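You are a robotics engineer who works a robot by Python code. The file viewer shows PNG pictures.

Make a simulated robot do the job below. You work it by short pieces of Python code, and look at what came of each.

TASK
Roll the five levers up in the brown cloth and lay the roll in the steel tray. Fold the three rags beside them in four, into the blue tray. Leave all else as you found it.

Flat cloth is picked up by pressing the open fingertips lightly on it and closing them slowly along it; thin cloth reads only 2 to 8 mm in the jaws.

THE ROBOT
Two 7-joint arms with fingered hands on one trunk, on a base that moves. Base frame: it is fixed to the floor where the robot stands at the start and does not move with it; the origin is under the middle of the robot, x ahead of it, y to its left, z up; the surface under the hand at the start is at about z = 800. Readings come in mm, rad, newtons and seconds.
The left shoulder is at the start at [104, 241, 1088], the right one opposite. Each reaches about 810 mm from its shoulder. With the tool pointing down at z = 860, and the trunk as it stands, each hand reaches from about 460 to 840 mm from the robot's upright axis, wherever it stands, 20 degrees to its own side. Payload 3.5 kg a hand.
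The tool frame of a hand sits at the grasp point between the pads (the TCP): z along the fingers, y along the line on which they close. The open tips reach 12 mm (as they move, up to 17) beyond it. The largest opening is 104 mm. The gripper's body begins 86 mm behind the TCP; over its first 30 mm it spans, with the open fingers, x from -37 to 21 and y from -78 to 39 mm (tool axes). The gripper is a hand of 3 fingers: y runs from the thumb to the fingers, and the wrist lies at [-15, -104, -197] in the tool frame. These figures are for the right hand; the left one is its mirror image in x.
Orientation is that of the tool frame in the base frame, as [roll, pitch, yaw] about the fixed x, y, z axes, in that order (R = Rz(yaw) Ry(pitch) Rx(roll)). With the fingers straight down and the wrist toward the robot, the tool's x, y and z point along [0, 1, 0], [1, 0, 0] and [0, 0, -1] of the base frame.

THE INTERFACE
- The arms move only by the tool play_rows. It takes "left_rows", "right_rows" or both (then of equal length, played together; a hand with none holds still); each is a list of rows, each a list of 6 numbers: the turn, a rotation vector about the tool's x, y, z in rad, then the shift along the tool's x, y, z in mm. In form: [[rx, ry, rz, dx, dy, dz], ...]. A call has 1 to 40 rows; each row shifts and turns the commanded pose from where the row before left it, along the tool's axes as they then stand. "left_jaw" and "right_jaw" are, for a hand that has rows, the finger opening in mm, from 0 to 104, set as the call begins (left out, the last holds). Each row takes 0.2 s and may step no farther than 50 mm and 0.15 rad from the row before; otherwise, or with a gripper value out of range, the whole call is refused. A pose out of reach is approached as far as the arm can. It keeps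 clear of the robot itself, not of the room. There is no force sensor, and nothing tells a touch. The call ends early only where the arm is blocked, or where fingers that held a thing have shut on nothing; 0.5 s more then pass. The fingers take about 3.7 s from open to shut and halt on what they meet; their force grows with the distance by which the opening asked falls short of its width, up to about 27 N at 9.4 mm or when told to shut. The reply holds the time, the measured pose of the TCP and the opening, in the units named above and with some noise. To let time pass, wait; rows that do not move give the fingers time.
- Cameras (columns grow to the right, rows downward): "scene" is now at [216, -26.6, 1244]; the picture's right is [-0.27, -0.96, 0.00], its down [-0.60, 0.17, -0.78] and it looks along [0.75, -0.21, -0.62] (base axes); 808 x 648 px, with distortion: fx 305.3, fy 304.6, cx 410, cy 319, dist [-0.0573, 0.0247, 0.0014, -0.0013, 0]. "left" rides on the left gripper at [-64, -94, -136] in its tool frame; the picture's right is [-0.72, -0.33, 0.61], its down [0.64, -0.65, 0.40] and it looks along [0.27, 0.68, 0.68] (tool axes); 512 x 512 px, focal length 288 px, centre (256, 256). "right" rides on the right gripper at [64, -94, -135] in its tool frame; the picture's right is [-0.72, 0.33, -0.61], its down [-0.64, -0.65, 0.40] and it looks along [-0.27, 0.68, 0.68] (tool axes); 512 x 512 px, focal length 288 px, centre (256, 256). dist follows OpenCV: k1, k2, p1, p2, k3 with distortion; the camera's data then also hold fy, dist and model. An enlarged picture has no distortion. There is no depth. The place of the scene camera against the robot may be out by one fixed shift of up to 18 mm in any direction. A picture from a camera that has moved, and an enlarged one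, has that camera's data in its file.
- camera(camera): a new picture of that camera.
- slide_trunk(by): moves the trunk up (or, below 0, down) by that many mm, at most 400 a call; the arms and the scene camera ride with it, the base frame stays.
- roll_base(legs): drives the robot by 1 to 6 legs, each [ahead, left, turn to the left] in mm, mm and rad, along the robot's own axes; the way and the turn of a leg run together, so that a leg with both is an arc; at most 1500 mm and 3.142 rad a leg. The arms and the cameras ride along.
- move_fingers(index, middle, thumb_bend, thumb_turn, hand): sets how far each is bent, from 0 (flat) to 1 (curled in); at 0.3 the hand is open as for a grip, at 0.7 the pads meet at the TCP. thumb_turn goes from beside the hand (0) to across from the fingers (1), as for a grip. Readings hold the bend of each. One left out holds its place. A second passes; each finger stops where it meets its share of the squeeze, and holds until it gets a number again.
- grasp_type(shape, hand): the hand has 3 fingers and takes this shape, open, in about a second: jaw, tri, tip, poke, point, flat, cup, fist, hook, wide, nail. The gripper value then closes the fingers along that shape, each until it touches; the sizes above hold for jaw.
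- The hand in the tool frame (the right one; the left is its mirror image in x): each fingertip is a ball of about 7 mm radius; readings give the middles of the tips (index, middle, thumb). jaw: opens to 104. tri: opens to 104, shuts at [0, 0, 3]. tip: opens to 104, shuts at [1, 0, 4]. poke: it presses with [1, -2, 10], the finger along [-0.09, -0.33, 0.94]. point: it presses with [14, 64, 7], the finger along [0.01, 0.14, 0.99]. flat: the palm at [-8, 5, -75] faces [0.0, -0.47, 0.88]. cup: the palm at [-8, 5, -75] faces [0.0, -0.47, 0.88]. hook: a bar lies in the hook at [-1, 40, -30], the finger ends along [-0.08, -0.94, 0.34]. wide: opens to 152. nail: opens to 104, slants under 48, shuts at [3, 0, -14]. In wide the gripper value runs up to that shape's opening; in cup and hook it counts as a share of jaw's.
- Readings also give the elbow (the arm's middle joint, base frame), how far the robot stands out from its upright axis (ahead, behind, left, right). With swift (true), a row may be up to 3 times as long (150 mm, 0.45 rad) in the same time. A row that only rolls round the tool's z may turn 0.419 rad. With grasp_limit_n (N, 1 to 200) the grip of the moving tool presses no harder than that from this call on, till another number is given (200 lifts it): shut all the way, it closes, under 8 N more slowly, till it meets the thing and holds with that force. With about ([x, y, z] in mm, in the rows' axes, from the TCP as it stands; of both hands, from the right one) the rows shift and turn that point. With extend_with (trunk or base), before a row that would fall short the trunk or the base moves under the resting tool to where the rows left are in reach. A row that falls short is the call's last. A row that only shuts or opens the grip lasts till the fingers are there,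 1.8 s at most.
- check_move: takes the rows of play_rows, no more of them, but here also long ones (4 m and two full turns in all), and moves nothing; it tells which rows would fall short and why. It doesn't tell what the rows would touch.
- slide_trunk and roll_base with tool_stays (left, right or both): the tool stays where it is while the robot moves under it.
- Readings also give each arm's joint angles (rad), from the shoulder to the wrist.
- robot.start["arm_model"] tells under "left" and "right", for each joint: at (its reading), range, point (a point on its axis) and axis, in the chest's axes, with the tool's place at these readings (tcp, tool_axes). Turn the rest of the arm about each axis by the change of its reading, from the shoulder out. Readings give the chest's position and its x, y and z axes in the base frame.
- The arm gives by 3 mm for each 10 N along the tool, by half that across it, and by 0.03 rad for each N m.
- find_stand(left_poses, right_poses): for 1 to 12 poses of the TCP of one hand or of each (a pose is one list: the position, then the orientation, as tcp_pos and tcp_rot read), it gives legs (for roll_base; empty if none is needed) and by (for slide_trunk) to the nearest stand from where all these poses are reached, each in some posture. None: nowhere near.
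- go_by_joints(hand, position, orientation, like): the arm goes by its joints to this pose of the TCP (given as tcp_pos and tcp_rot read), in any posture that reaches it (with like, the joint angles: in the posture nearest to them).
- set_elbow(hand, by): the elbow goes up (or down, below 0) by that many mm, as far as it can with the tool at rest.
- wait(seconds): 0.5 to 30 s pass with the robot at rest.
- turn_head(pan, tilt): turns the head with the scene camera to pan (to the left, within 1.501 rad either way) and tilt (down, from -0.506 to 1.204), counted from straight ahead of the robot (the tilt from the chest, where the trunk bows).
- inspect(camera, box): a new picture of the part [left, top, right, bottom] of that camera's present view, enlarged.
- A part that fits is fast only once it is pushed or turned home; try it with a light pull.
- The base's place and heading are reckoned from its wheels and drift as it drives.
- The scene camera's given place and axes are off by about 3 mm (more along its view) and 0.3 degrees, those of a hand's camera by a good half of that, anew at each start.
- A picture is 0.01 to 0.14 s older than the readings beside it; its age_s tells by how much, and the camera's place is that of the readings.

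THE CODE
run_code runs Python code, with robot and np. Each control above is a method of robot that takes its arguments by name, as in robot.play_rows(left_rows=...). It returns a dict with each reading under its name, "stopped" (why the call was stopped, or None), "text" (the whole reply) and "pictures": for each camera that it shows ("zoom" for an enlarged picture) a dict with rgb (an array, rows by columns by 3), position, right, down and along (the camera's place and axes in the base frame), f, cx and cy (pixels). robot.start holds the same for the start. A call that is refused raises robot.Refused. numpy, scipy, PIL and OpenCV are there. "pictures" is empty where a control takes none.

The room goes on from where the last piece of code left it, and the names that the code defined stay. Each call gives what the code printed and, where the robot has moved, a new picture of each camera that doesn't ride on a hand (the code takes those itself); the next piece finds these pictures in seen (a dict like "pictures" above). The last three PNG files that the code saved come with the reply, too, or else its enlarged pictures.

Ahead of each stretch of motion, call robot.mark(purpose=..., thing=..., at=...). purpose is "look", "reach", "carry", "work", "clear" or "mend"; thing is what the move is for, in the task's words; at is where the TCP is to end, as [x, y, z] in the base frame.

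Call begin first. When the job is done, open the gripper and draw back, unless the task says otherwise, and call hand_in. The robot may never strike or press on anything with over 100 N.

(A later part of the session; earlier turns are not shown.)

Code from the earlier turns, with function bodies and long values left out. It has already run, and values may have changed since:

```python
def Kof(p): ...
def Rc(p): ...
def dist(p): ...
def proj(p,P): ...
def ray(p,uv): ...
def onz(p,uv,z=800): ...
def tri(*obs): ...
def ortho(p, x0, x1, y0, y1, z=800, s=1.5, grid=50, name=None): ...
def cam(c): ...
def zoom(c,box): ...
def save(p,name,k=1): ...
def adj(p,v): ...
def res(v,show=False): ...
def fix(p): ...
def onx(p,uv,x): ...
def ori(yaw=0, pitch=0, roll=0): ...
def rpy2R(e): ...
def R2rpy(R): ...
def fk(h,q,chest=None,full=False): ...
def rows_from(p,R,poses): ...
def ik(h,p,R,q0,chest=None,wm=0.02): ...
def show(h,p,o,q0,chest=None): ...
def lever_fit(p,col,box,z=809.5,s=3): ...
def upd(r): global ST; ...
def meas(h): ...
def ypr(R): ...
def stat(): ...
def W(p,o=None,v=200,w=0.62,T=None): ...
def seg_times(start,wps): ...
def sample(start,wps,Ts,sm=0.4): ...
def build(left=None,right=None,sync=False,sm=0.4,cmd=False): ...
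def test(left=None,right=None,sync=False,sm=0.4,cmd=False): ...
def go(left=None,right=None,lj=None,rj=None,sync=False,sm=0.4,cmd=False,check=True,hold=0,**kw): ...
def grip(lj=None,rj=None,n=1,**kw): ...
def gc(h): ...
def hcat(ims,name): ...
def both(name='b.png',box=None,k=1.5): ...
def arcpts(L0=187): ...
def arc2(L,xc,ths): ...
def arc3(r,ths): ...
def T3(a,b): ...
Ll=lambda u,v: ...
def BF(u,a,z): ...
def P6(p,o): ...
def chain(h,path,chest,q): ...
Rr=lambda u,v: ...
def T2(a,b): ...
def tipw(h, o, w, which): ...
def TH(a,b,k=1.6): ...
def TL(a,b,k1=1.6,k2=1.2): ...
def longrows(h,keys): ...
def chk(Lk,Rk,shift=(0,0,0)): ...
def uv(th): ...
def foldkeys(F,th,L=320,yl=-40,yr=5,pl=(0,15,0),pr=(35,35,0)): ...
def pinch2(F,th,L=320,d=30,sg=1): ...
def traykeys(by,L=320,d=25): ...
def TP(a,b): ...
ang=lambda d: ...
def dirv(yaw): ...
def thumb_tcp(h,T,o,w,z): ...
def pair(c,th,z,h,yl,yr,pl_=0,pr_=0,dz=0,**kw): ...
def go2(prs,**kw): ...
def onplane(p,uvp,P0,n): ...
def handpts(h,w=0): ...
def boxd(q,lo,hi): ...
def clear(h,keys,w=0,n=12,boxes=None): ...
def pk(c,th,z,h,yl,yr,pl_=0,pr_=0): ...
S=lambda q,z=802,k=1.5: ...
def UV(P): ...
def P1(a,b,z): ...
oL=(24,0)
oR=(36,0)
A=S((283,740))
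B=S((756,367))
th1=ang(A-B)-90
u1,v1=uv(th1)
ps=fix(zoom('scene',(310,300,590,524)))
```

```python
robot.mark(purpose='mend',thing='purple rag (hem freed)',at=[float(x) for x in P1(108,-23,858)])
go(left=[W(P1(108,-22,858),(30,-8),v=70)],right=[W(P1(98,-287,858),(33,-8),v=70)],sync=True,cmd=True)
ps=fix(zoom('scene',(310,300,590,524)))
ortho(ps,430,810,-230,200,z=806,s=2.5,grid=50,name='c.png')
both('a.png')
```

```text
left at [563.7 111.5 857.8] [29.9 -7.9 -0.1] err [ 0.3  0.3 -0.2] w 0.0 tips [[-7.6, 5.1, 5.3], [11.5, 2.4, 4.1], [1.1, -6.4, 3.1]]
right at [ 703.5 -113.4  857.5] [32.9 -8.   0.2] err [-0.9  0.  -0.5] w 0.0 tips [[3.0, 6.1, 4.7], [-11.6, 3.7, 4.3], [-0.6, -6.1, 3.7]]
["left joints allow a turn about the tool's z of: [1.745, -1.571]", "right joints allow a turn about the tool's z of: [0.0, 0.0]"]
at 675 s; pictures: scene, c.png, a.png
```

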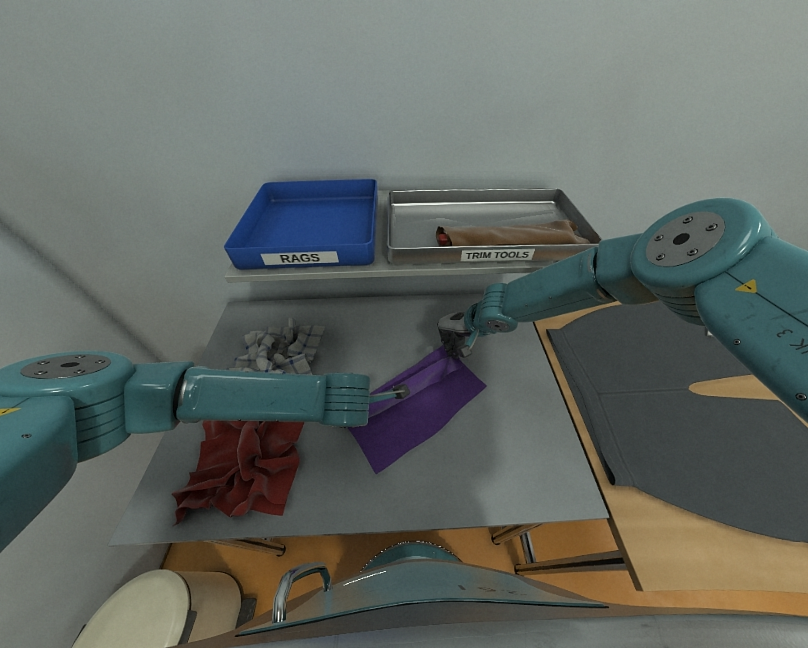

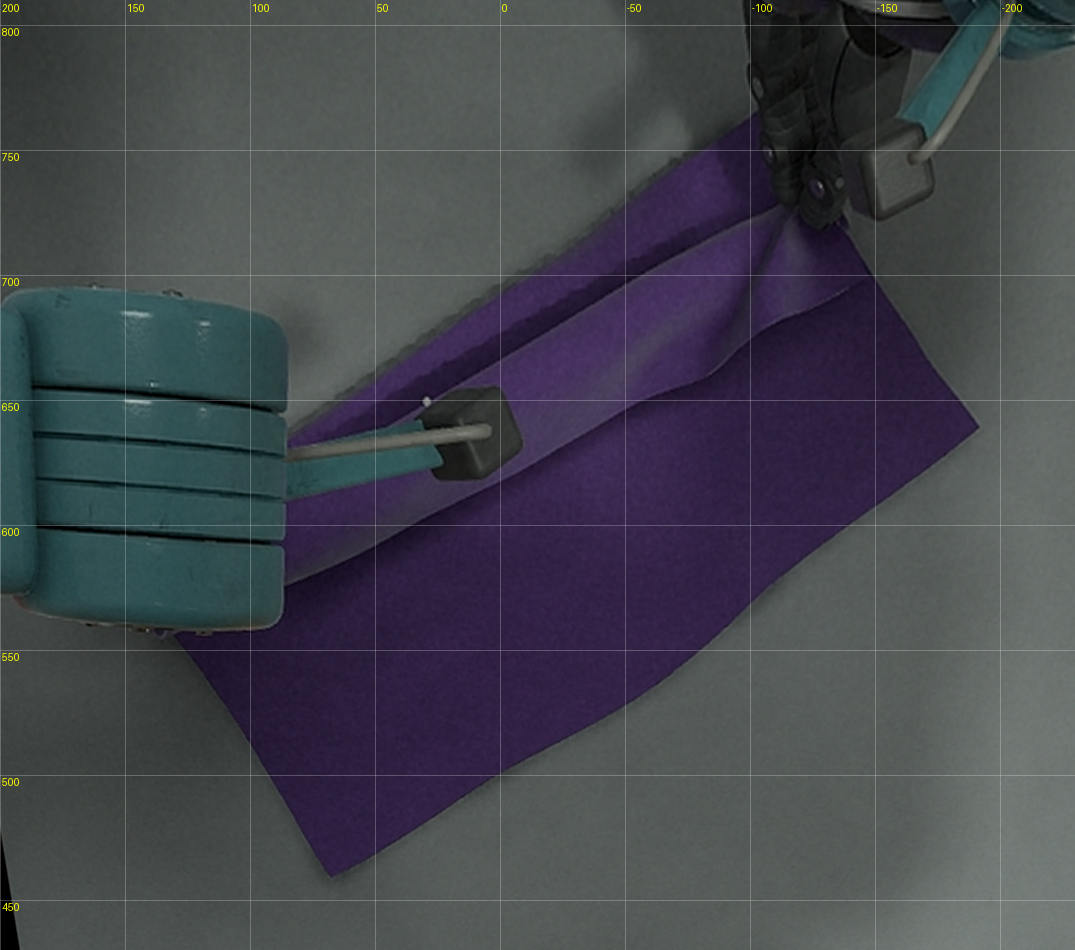

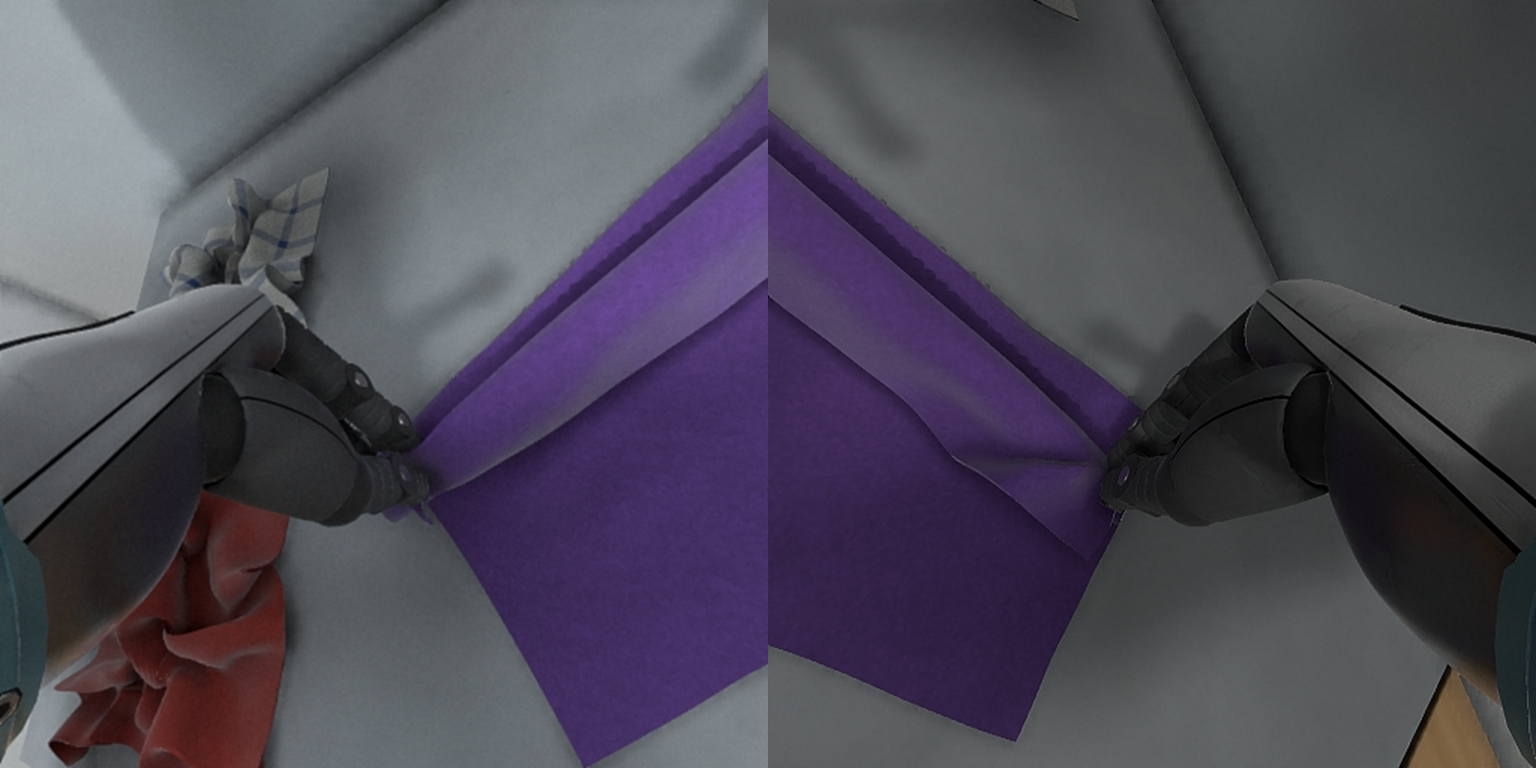

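```python
robot.mark(purpose='work',thing='purple rag (first fold: edge onto edge)',at=[float(x) for x in P1(56,-22,816)])
go(left=[W(P1(113,-22,832),(30,-5),v=50),W(P1(115,-22,816.5),(30,-2),v=40)],right=[W(P1(104,-288,832),(33,-5),v=50),W(P1(106,-288,816.5),(33,-2),v=40)],sync=True,cmd=True)
both('a.png')
go(left=[W(P1(62,-22,816.5),(30,-2),v=50)],right=[W(P1(56,-288,816.5),(33,-2),v=50)],sync=True,cmd=True)
ps=fix(zoom('scene',(310,300,590,524)))
ortho(ps,430,810,-230,200,z=806,s=2.5,grid=50,name='c.png')
both('b.png')
```

```text
left at [569.8 114.7 817.3] [29.8 -1.8  0.2] err [ 0.6 -0.4  0.8] w 0.0 tips [[-7.5, 4.4, 4.9], [11.5, 2.4, 4.1], [1.1, -6.4, 3.1]]
right at [ 711.2 -109.5  818.6] [32.9 -1.7  0.4] err [-0.3  0.3  2.1] w 0.0 tips [[3.0, 6.1, 4.7], [-11.6, 3.7, 4.3], [-0.6, -6.1, 3.7]]
["left joints allow a turn about the tool's z of: [6.283, -1.92]", "right joints allow a turn about the tool's z of: [1.571, 0.0]"]
left at [527.   85.3 817. ] [29.9 -1.8  0.2] err [1.6 0.  0.5] w 0.0 tips [[-8.3, 4.9, 4.7], [11.5, 2.4, 4.1], [1.1, -6.4, 3.1]]
right at [ 670.9 -137.1  818.7] [32.8 -1.6  0.3] err [0.7 0.8 2.2] w 0.0 tips [[3.0, 6.1, 4.7], [-11.6, 3.7, 4.3], [-0.6, -6.1, 3.7]]
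["left joints allow a turn about the tool's z of: [6.283, -1.396]", "right joints allow a turn about the tool's z of: [2.094, -0.349]"]
at 679 s; pictures: scene, a.png, c.png, b.png
```

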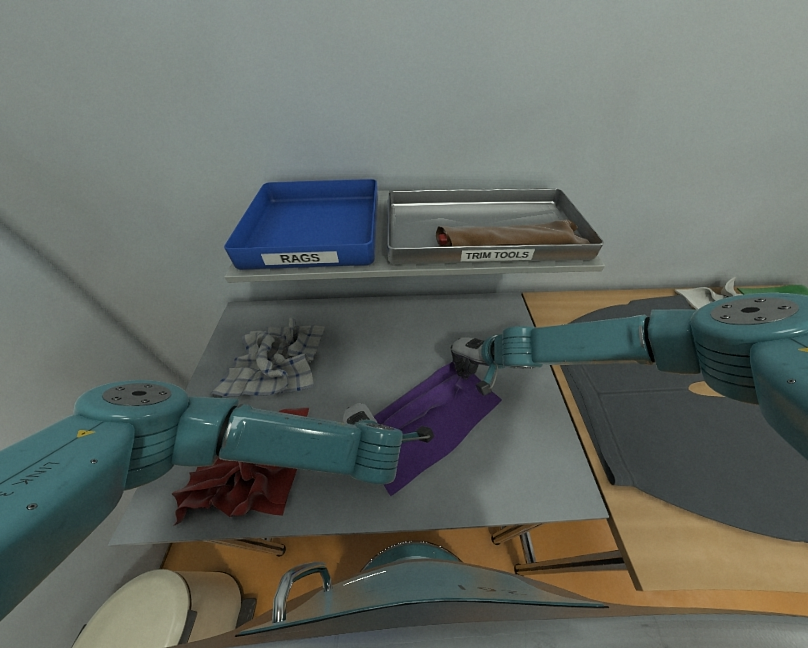

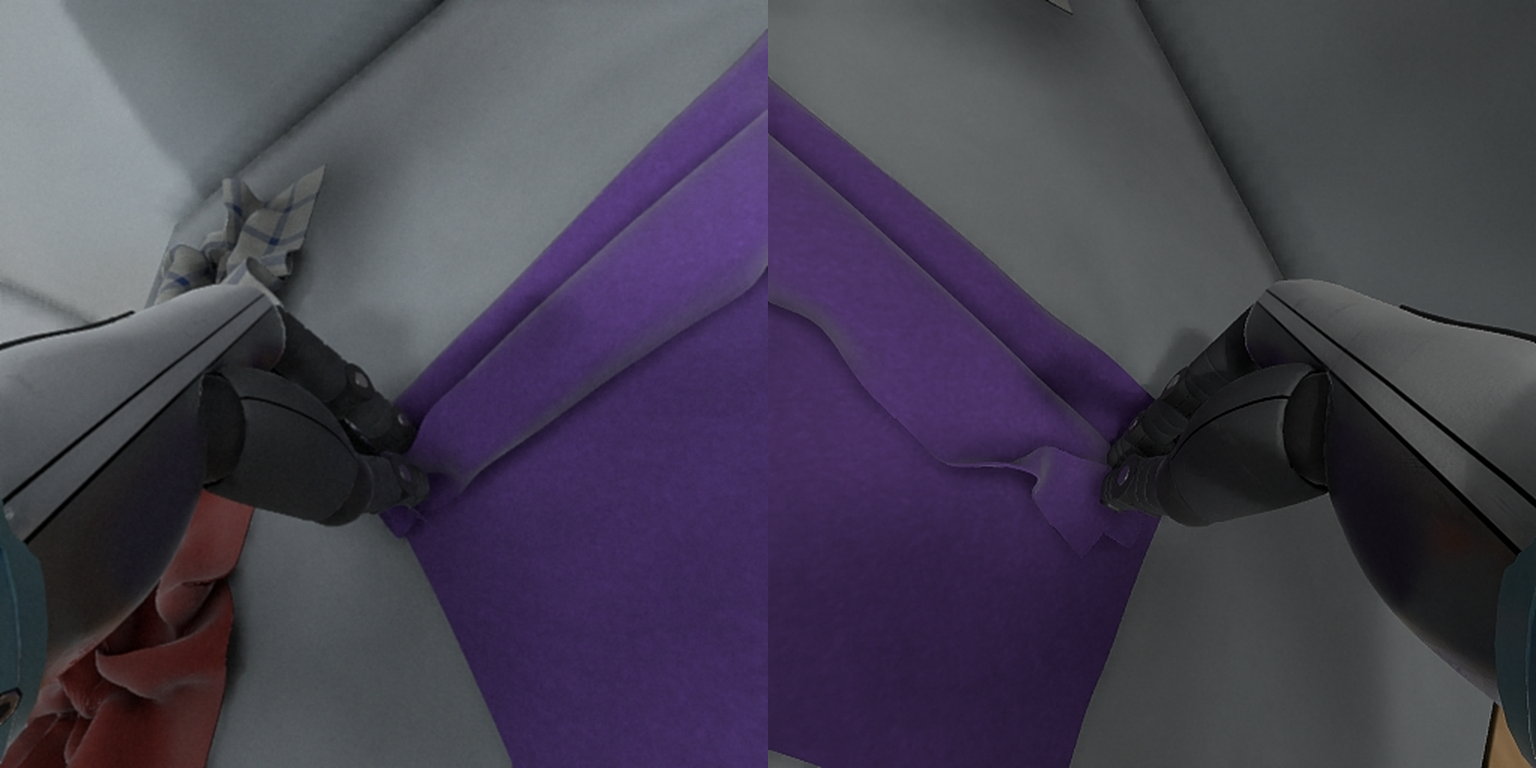

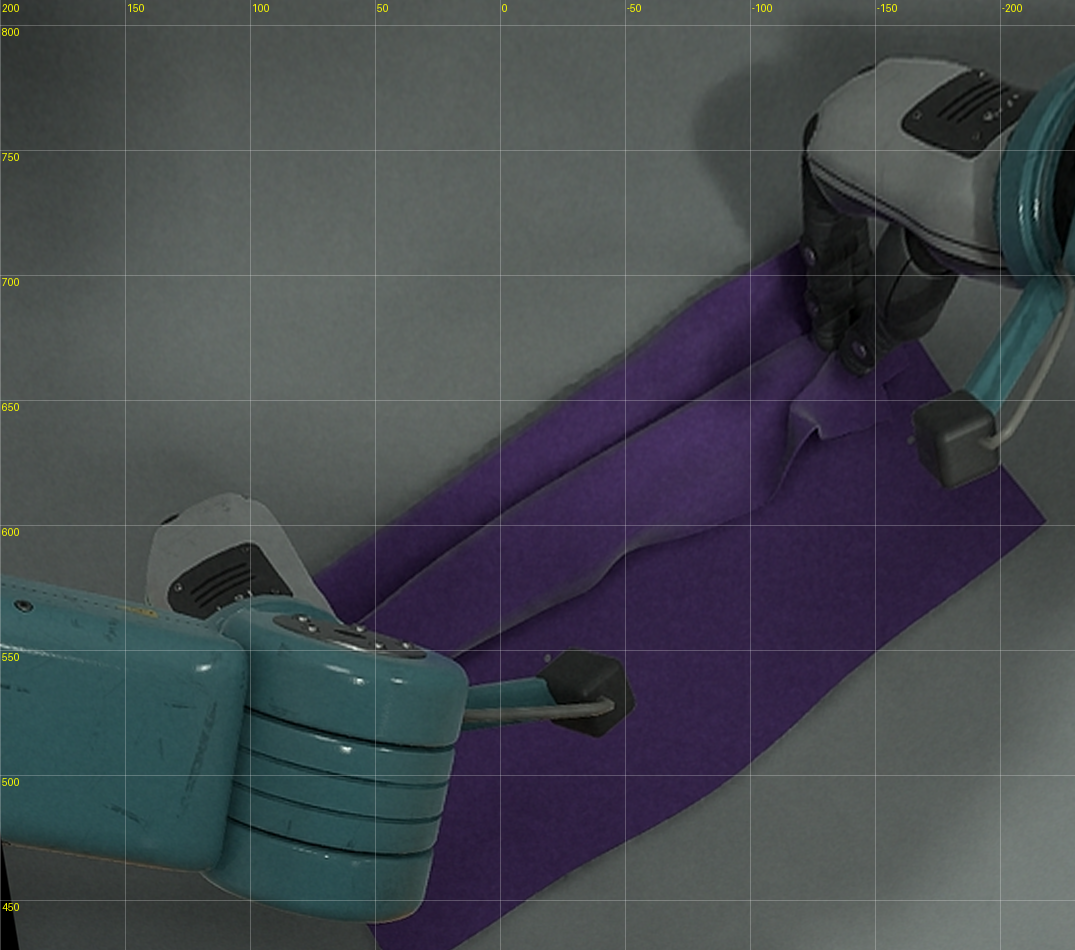

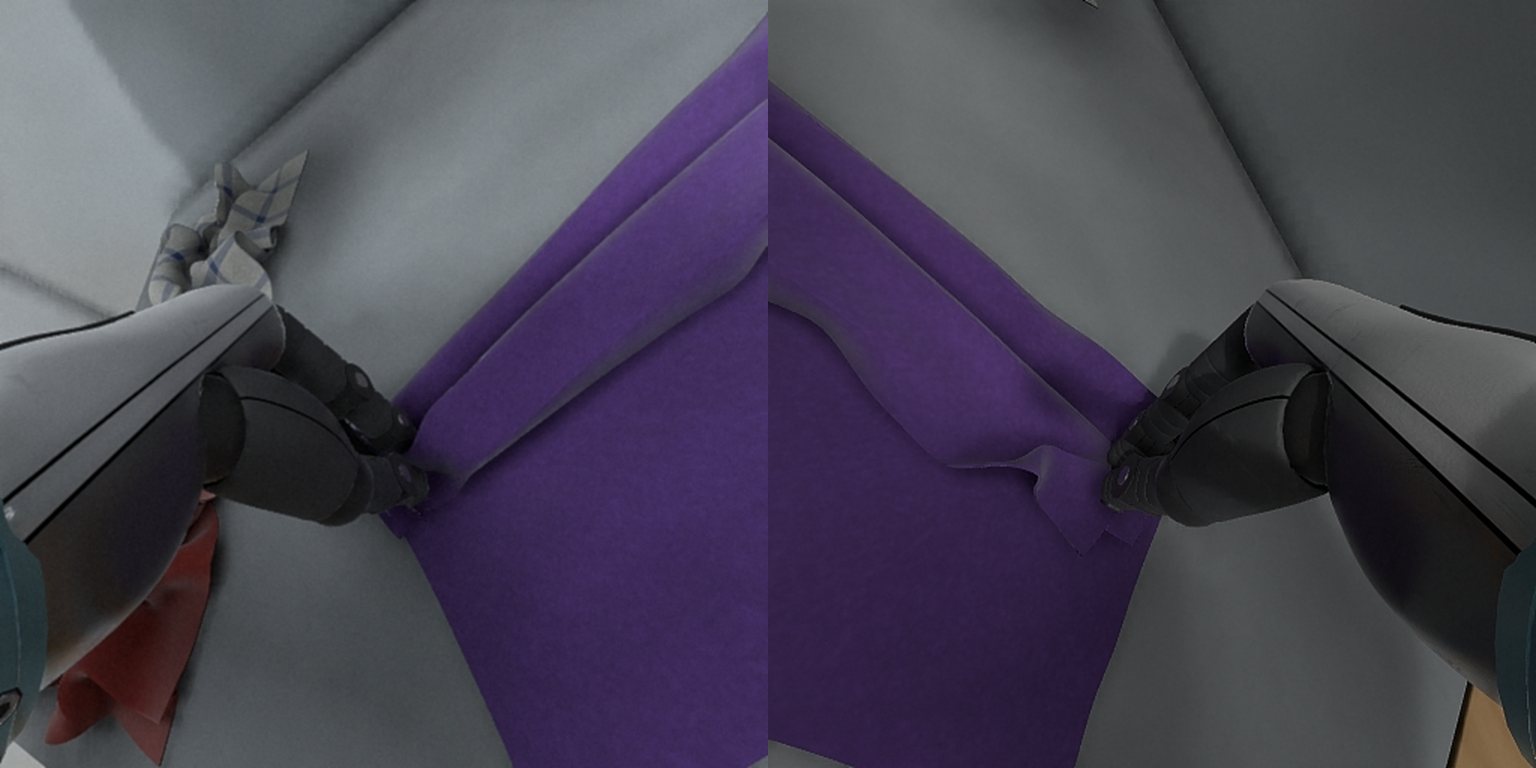

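```python
pr=cam('right')
B=np.array([602,-218,802.]); A=B+317*v1
print(UV(meas('left')[0]),UV(meas('right')[0]),UV(np.array([640,0,806])),UV(np.array([713,-120,806])))
robot.mark(purpose='work',thing='purple rag (first fold: edge onto edge)',at=[float(x) for x in P1(62,-22,820)])
go(left=[W(P1(113,-22,822),(30,-2),T=0.4),W(P1(64,-22,820),(30,-2),v=45)],right=[W(P1(104,-288,823),(33,-2),T=0.4),W(P1(56,-288,821.5),(33,-2),v=45)],sync=True,sm=0.15)
ps=fix(zoom('scene',(310,300,590,524)))
ortho(ps,390,770,-250,180,z=806,s=2.5,grid=50,name='c.png')
both('b.png')
```

```text
(109, -24, 817) (102, -289, 819) (154, -158, 806) (147, -299, 806)
left at [487.9  61.3 819.6] [29.8 -2.1 -0.2] err [-0.8 -0.5 -0.4] w 0.0 tips [[-8.3, 4.9, 4.7], [11.5, 2.4, 4.1], [1.1, -6.4, 3.1]]
right at [ 631.2 -162.8  820.2] [32.8 -2.4 -0.1] err [-0.7 -0.3 -1.3] w 0.0 tips [[3.0, 6.1, 4.7], [-11.6, 3.7, 4.3], [-0.6, -6.1, 3.7]]
["left joints allow a turn about the tool's z of: [6.283, -1.047]", "right joints allow a turn about the tool's z of: [2.443, -0.349]"]
at 681 s; pictures: scene, c.png, b.png
```

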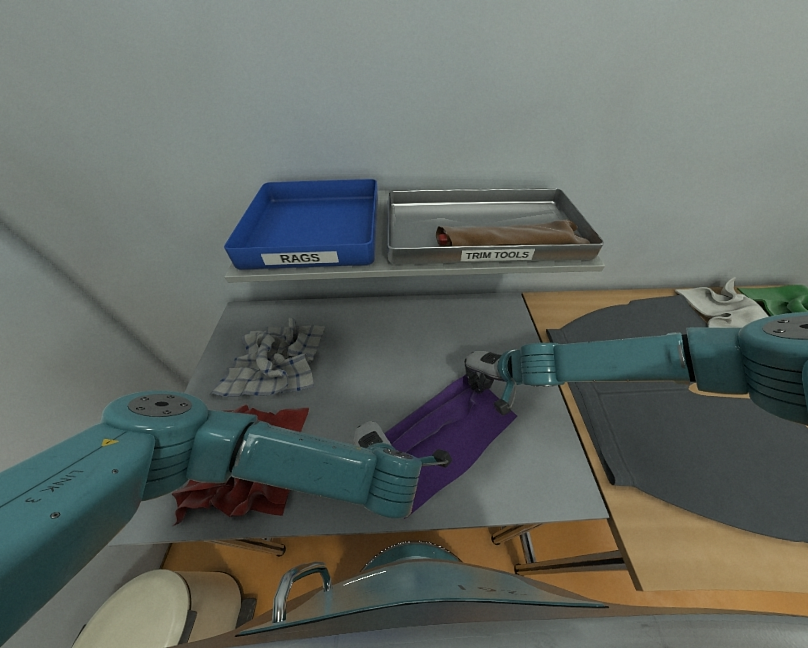

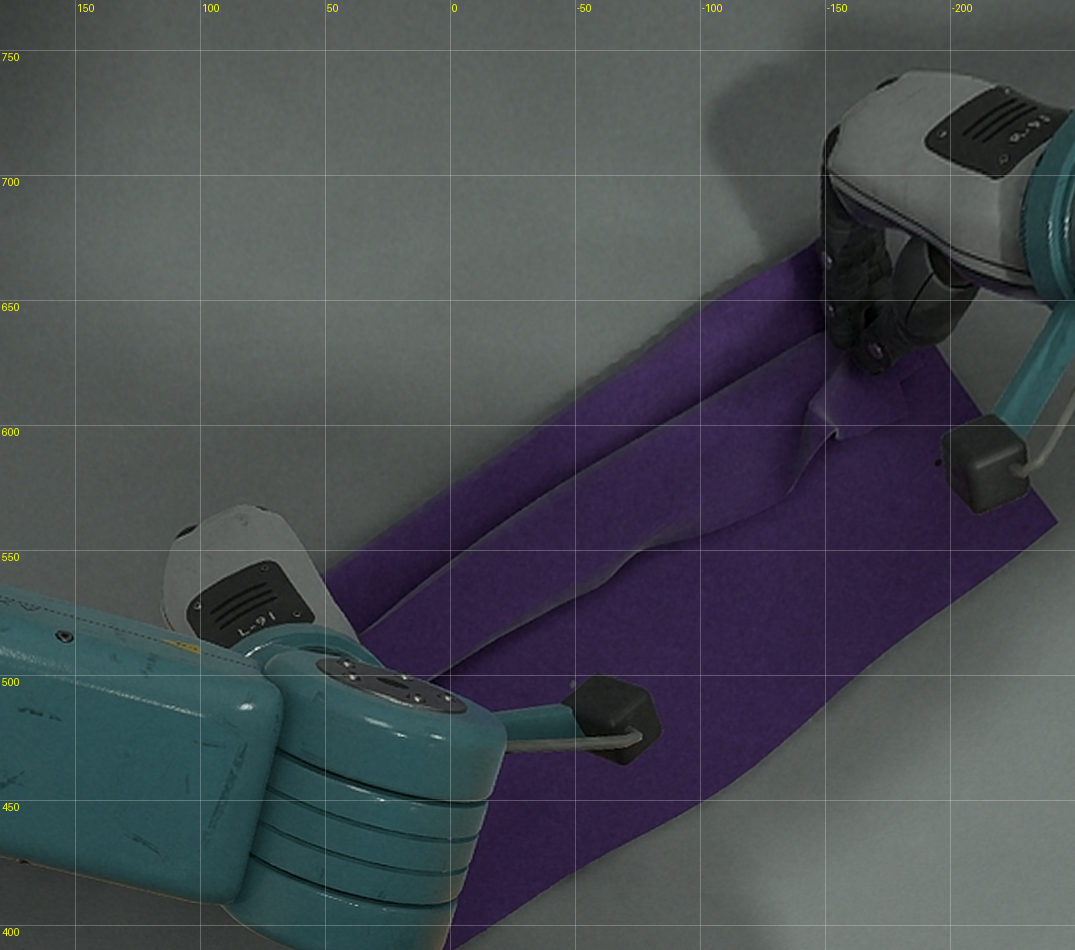

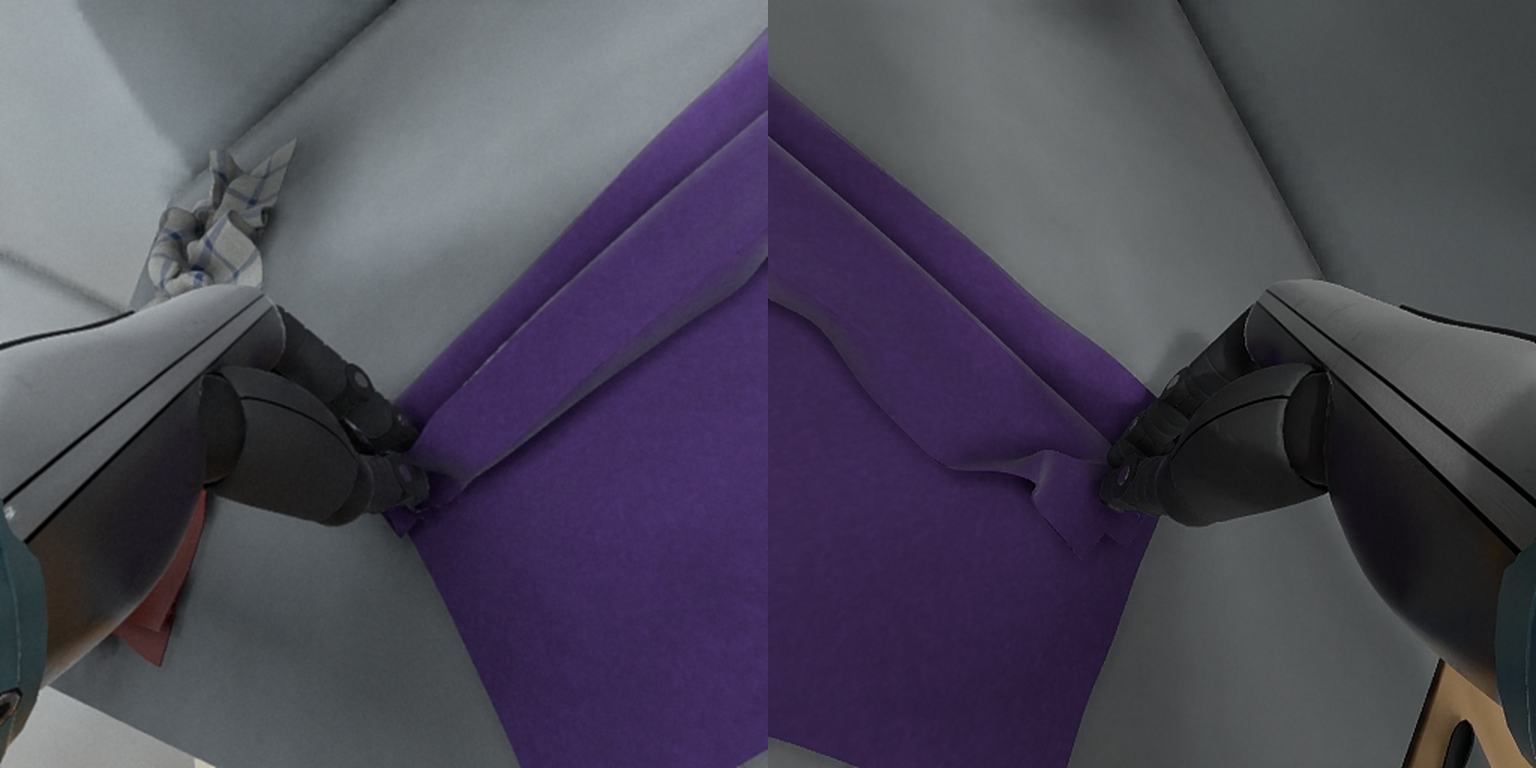

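```python
B=np.array([561,-243,802.]); A=B+317*v1; print(A,UV(meas('left')[0]),UV(meas('right')[0]))
Lk=[(P1(160,-23,868),(30,5)),(P1(235,-23,850),(30,10)),(P1(280,-23,822),(30,15)),(P1(188,-18,860),(34,0)),(P1(188,-18,810),(34,0))]
Rk=[(P1(155,-288,868),(34,12)),(P1(232,-288,850),(34,25)),(P1(280,-288,824),(34,30)),(P1(188,-299,860),(34,0)),(P1(188,-299,810),(34,0))]
C=np.array([590,-30,0.]); th=42; u,v=uv(th)
for c,z,a,b in [(C+80*u,990,5,45),(C-62*u,818,0,15)]:
    l,r=pk(c,th,z,140,0,0,a,b); Lk.append(l); Rk.append(r)
for z in (860,810):
    Lk.append((C+62*u+[0,0,z],(th-90-15,0))); Rk.append((C-62*u+[0,0,z],(th-90+15,0)))
print([t[:200] for t in chk(Lk,Rk).split('\n') if 'fingertips' not in t]); print(clear('right',Rk),clear('left',Lk))
for k in Lk+Rk: print(np.round(k[0]),k[1])
```

```text
[382.5  18.9 802. ] (111, -24, 820) (103, -290, 820)
['every row is in reach']
(15, 8, array([743., -81., 990.])) (41, 11, array([636.,  11., 860.]))
[528.  90. 868.] (30, 5)
[590. 132. 850.] (30, 10)
[627. 158. 822.] (30, 15)
[548. 110. 860.] (34, 0)
[548. 110. 810.] (34, 0)
[556. 128. 990.] (42, 5)
[450.  33. 818.] (42, 0)
[636.  11. 860.] (-63, 0)
[636.  11. 810.] (-63, 0)
[ 673. -132.  868.] (34, 12)
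[736. -88. 850.] (34, 25)
[776. -61. 824.] (34, 30)
[ 706. -122.  860.] (34, 0)
[ 706. -122.  810.] (34, 0)
[743. -81. 990.] (42, 45)
[ 638. -176.  818.] (42, 15)
[544. -71. 860.] (-33, 0)
[544. -71. 810.] (-33, 0)
at 681 s; pictures: scene
```

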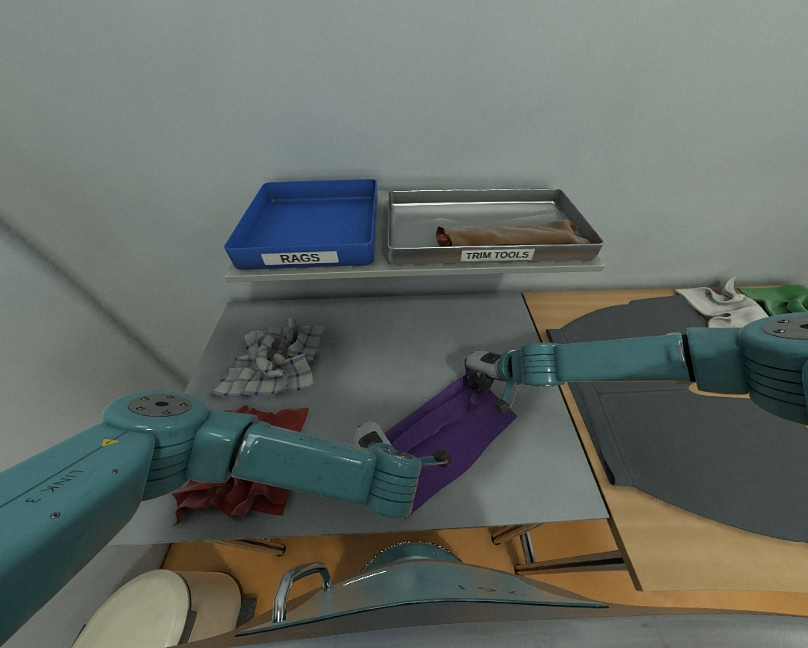

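```python
robot.mark(purpose='mend',thing='purple rag (laid out flat)',at=[float(x) for x in P1(280,-23,822)])
go(left=[W(k[0],k[1],v=120) for k in Lk[:3]],right=[W(k[0],k[1],v=120) for k in Rk[:3]],sync=True)
robot.mark(purpose='clear',thing='purple rag (laid out flat)',at=[float(x) for x in P1(200,-18,865)])
go(left=[W(P1(290,-22,824),(30,15),T=0.6),W(P1(296,-20,850),(32,10),v=100),W(P1(200,-5,868),(34,0),v=160)],
   right=[W(P1(290,-289,826),(34,30),T=0.6),W(P1(294,-292,852),(34,24),v=100),W(P1(200,-305,868),(34,0),v=160)],lj=60,rj=60,sync=True,cmd=True,sm=0.3)
ps=fix(zoom('scene',(310,300,590,524)))
ortho(ps,380,850,-260,230,z=802,s=2.2,grid=50,name='c.png')
both('b.png')
```

```text
left at [626.1 158.7 822. ] [30.2 15.1  0. ] err [-0.7  1.1  0. ] w 0.0 tips [[-8.6, 3.5, 5.0], [11.5, 2.4, 4.1], [1.1, -6.4, 3.1]]
right at [775.4 -60.9 823.4] [34.4 30.   0. ] err [-0.6  0.4 -0.6] w 0.0 tips [[3.0, 6.1, 4.7], [-11.6, 3.7, 4.3], [-0.6, -6.1, 3.7]]
["left joints allow a turn about the tool's z of: [6.283, -1.92]", "right joints allow a turn about the tool's z of: [0.698, -0.349]"]
left at [549.4 128.3 867.9] [34.3 -0.1 -0.1] err [-1.2  0.8 -0.1] w 59.4 tips [[-6.5, 37.7, 4.8], [10.4, 36.8, 4.1], [0.9, -39.0, 1.5]]
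right at [ 719.3 -121.2  867.1] [34.3  0.4 -0.1] err [-0.2 -0.8 -0.9] w 60.7 tips [[6.2, 36.6, 3.8], [-10.8, 36.8, 3.7], [0.1, -38.3, 3.4]]
["left joints allow a turn about the tool's z of: [6.283, -1.047]", "right joints allow a turn about the tool's z of: [1.92, 0.0]"]
at 687 s; pictures: scene, c.png, b.png
```

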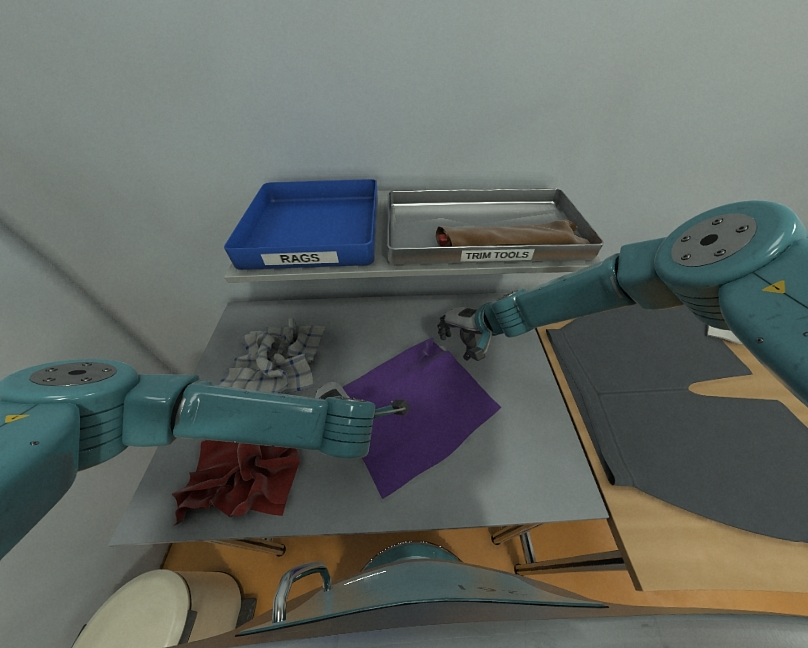

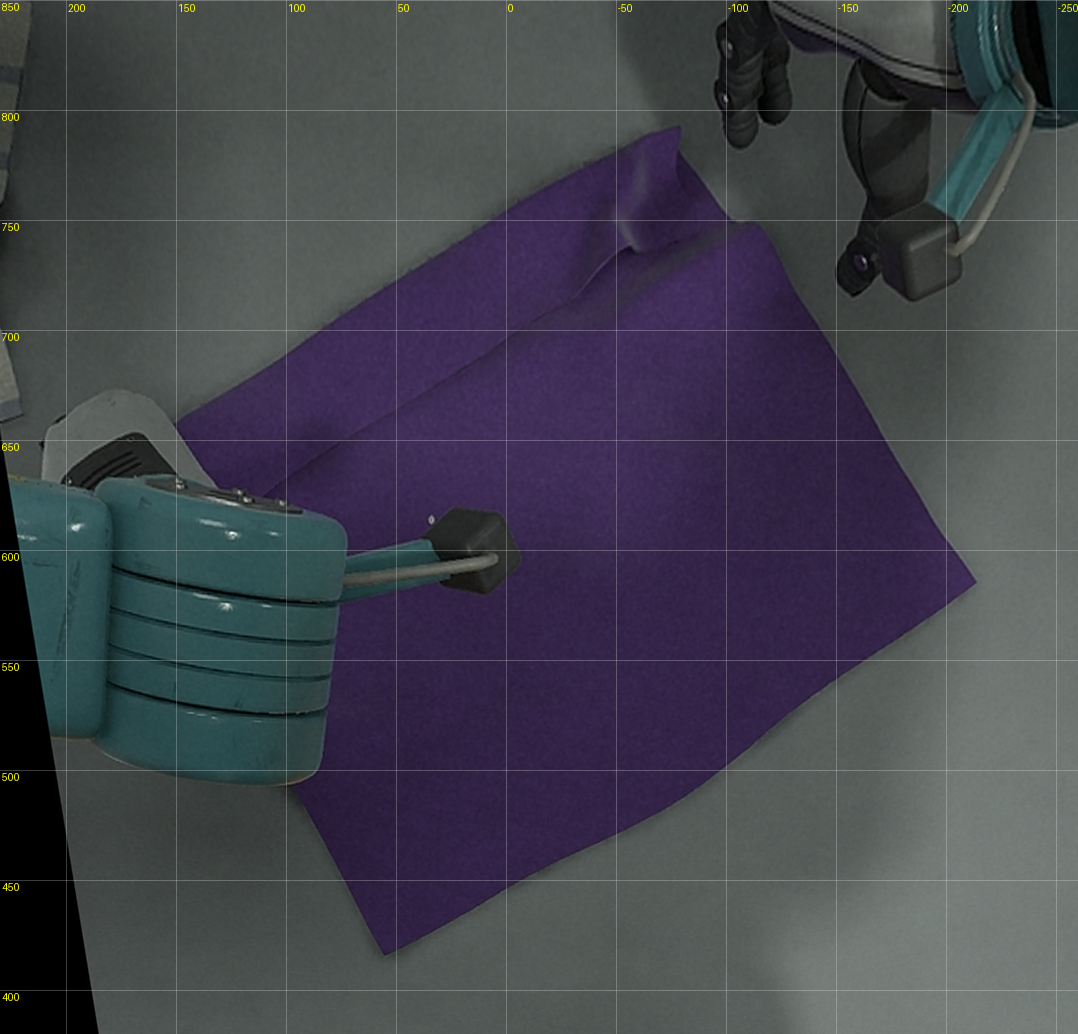

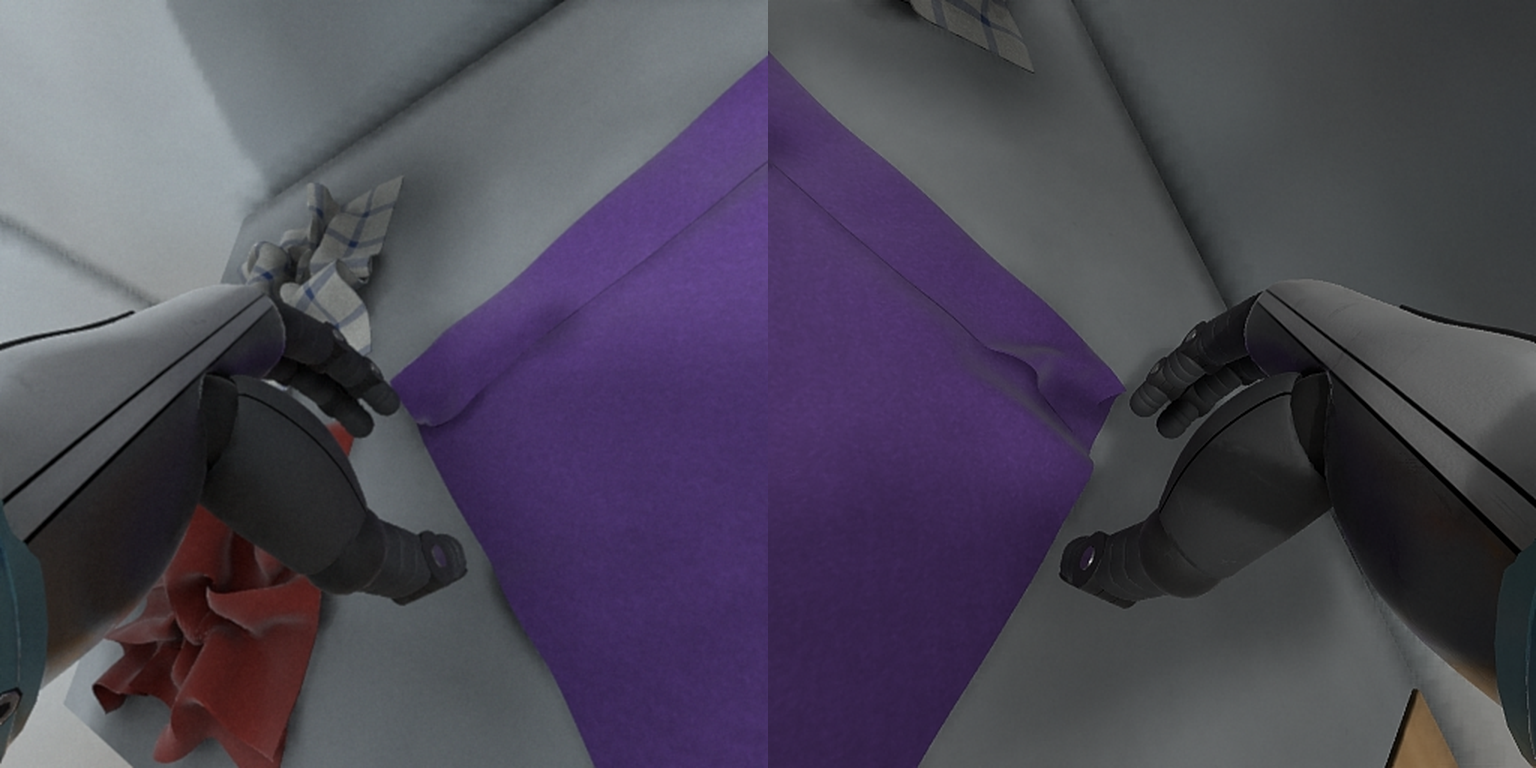

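```python
pl=cam('left'); pr=cam('right')
A=np.array([416,55.5,802.]); B=np.array([586,-213,802.]); th1=ang(A-B)-90; u1,v1=uv(th1); print(th1,UV(B))
for q in [(392,383),(420,425),(480,545),(550,665),(595,765)]: print('L',UV(onz(pl,np.array(q)/1.5,802)[0]))
for q in [(1125,393),(1092,460),(1060,525),(1000,625),(920,765)]: print('R',UV(onz(pr,np.array((q[0]-768,q[1]))/1.5,802)[0]))
for q in [(450,330),(470,405),(650,160),(650,255)]: print('hem',UV(onz(pl,np.array(q)/1.5,805)[0]))
```

```text
32.33982775564377 (0, -318, 802)
L (255, 3, 802)
L (213, -1, 802)
L (134, -2, 802)
L (80, -6, 802)
L (50, -5, 802)
R (248, -312, 802)
R (194, -316, 802)
R (154, -318, 802)
R (105, -317, 802)
R (58, -318, 802)
hem (255, -49, 805)
hem (200, -35, 805)
hem (256, -189, 805)
hem (206, -150, 805)
at 687 s; pictures: none, as the robot has not moved
```

```python
oL=(th1,0.1); oR=(th1,0.0)
pL=P1(157,-23,808.5); pR=P1(157,-297,809)
robot.mark(purpose='reach',thing='purple rag (midline, both side edges)',at=[float(x) for x in pL])
go(left=[W(pL+[0,0,22],oL,v=120),W(pL,oL,v=45)],right=[W(pR+[0,0,22],oR,v=120),W(pR,oR,v=45)],sync=True,sm=0.25)
both('a.png',(110,190,390,470))
go(left=[W(pL,oL,T=1.0)],right=[W(pR,oR,T=1.0)],lj=28,rj=28,cmd=True)
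both('b.png',(110,190,390,470))
```

```text
left at [561.5 119.5 812.2] [32.3  0.2  0.3] err [ 0.5 -0.6  3.7] w 60.5 tips [[-6.5, 37.7, 4.8], [10.5, 37.2, 3.3], [0.0, -38.4, 1.8]]
right at [ 707.9 -110.   812.5] [32.5  0.1  0.2] err [0.4 1.4 3.5] w 60.3 tips [[6.0, 36.4, 3.4], [-11.4, 35.7, 3.0], [-1.0, -39.0, 3.0]]
["left joints allow a turn about the tool's z of: [6.283, -2.094]", "right joints allow a turn about the tool's z of: [1.571, -0.698]"]
left at [562.2 119.7 811.9] [32.3  0.4  0.2] err [ 1.2 -0.4  3.4] w 18.5 tips [[-5.6, 11.7, 3.8], [10.8, 14.9, 2.5], [0.3, -15.4, 2.5]]
right at [ 707.7 -109.7  812.2] [32.5  0.1  0.2] err [0.2 1.7 3.2] w 18.7 tips [[5.9, 11.2, 3.9], [-10.8, 15.1, 3.0], [0.3, -15.2, 2.4]]
["left joints allow a turn about the tool's z of: [6.283, -2.094]", "right joints allow a turn about the tool's z of: [1.571, -0.698]"]
at 691 s; pictures: scene, a.png, b.png
```

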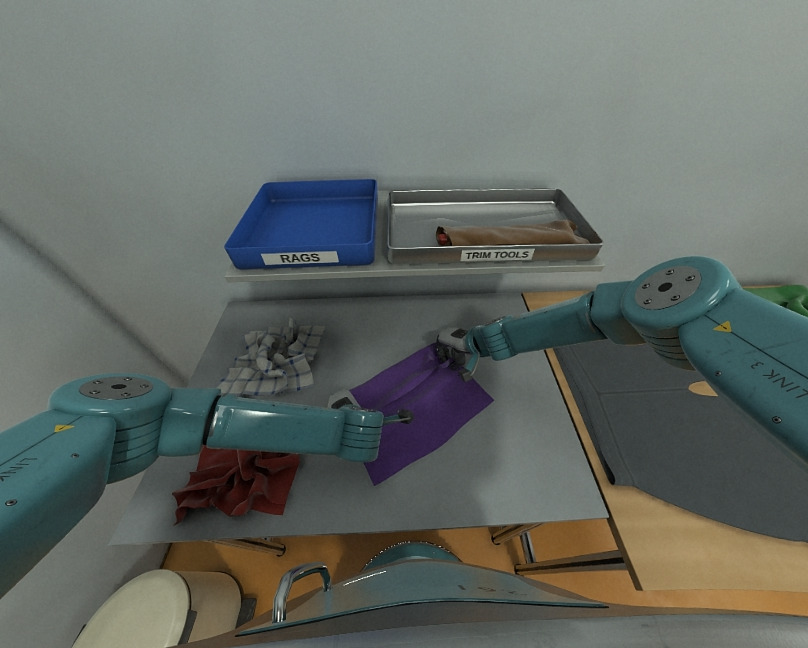

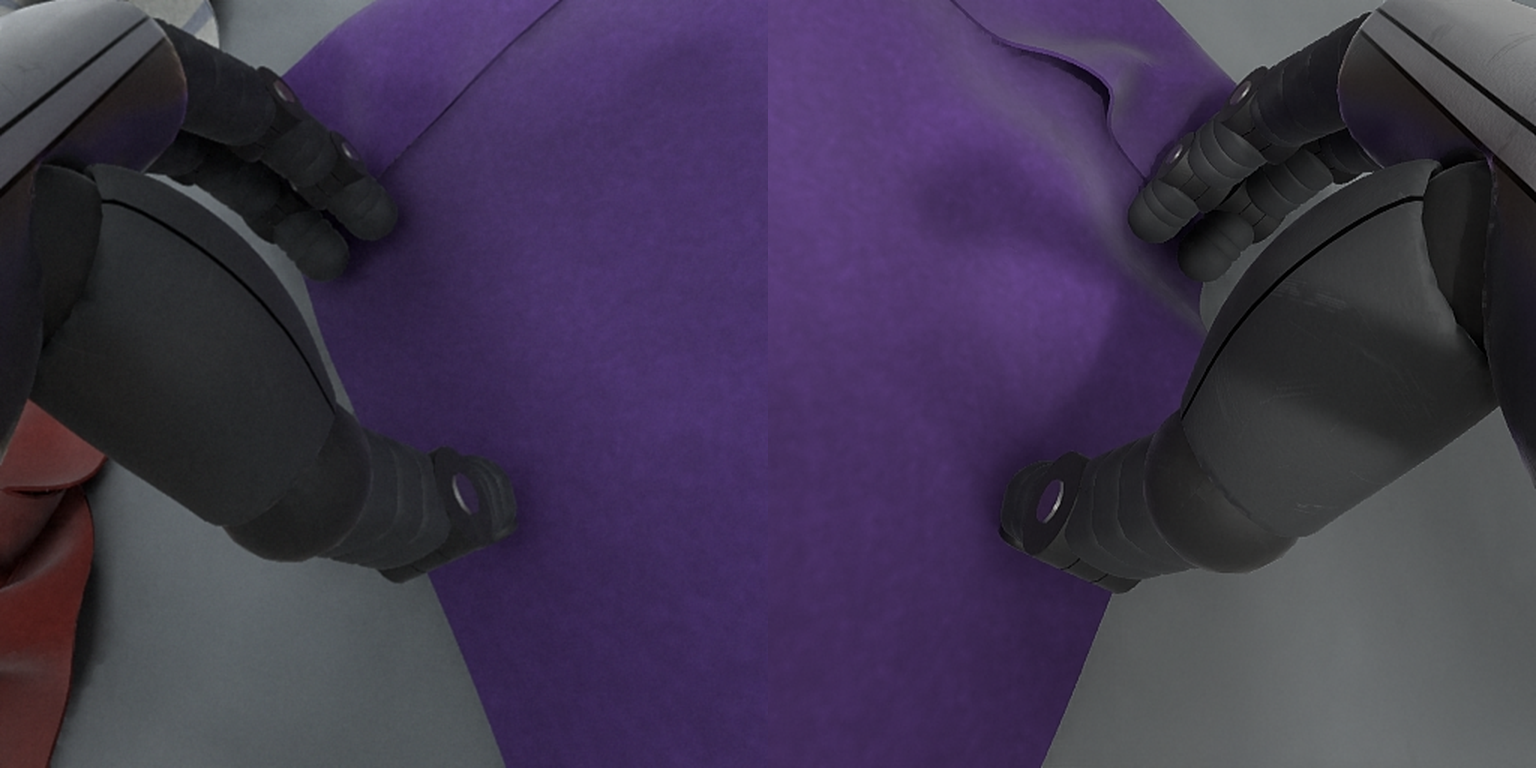

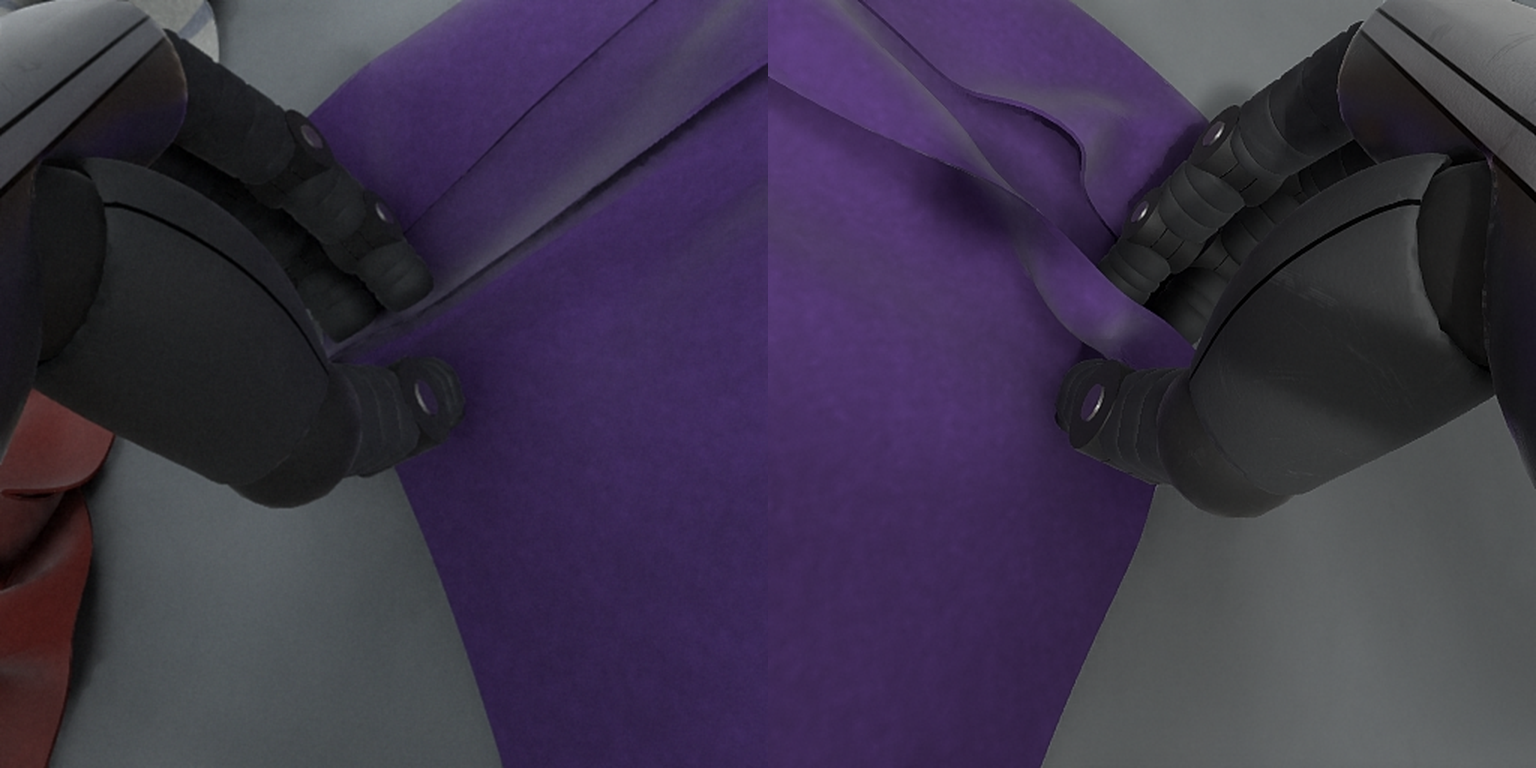

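```python
pl=zoom('left',(200,255,320,375)); save(pl,'a.png',1.6)
pr=zoom('right',(180,255,300,375)); save(pr,'b.png',1.6)
```

```text
at 691 s; pictures: a.png, b.png
```

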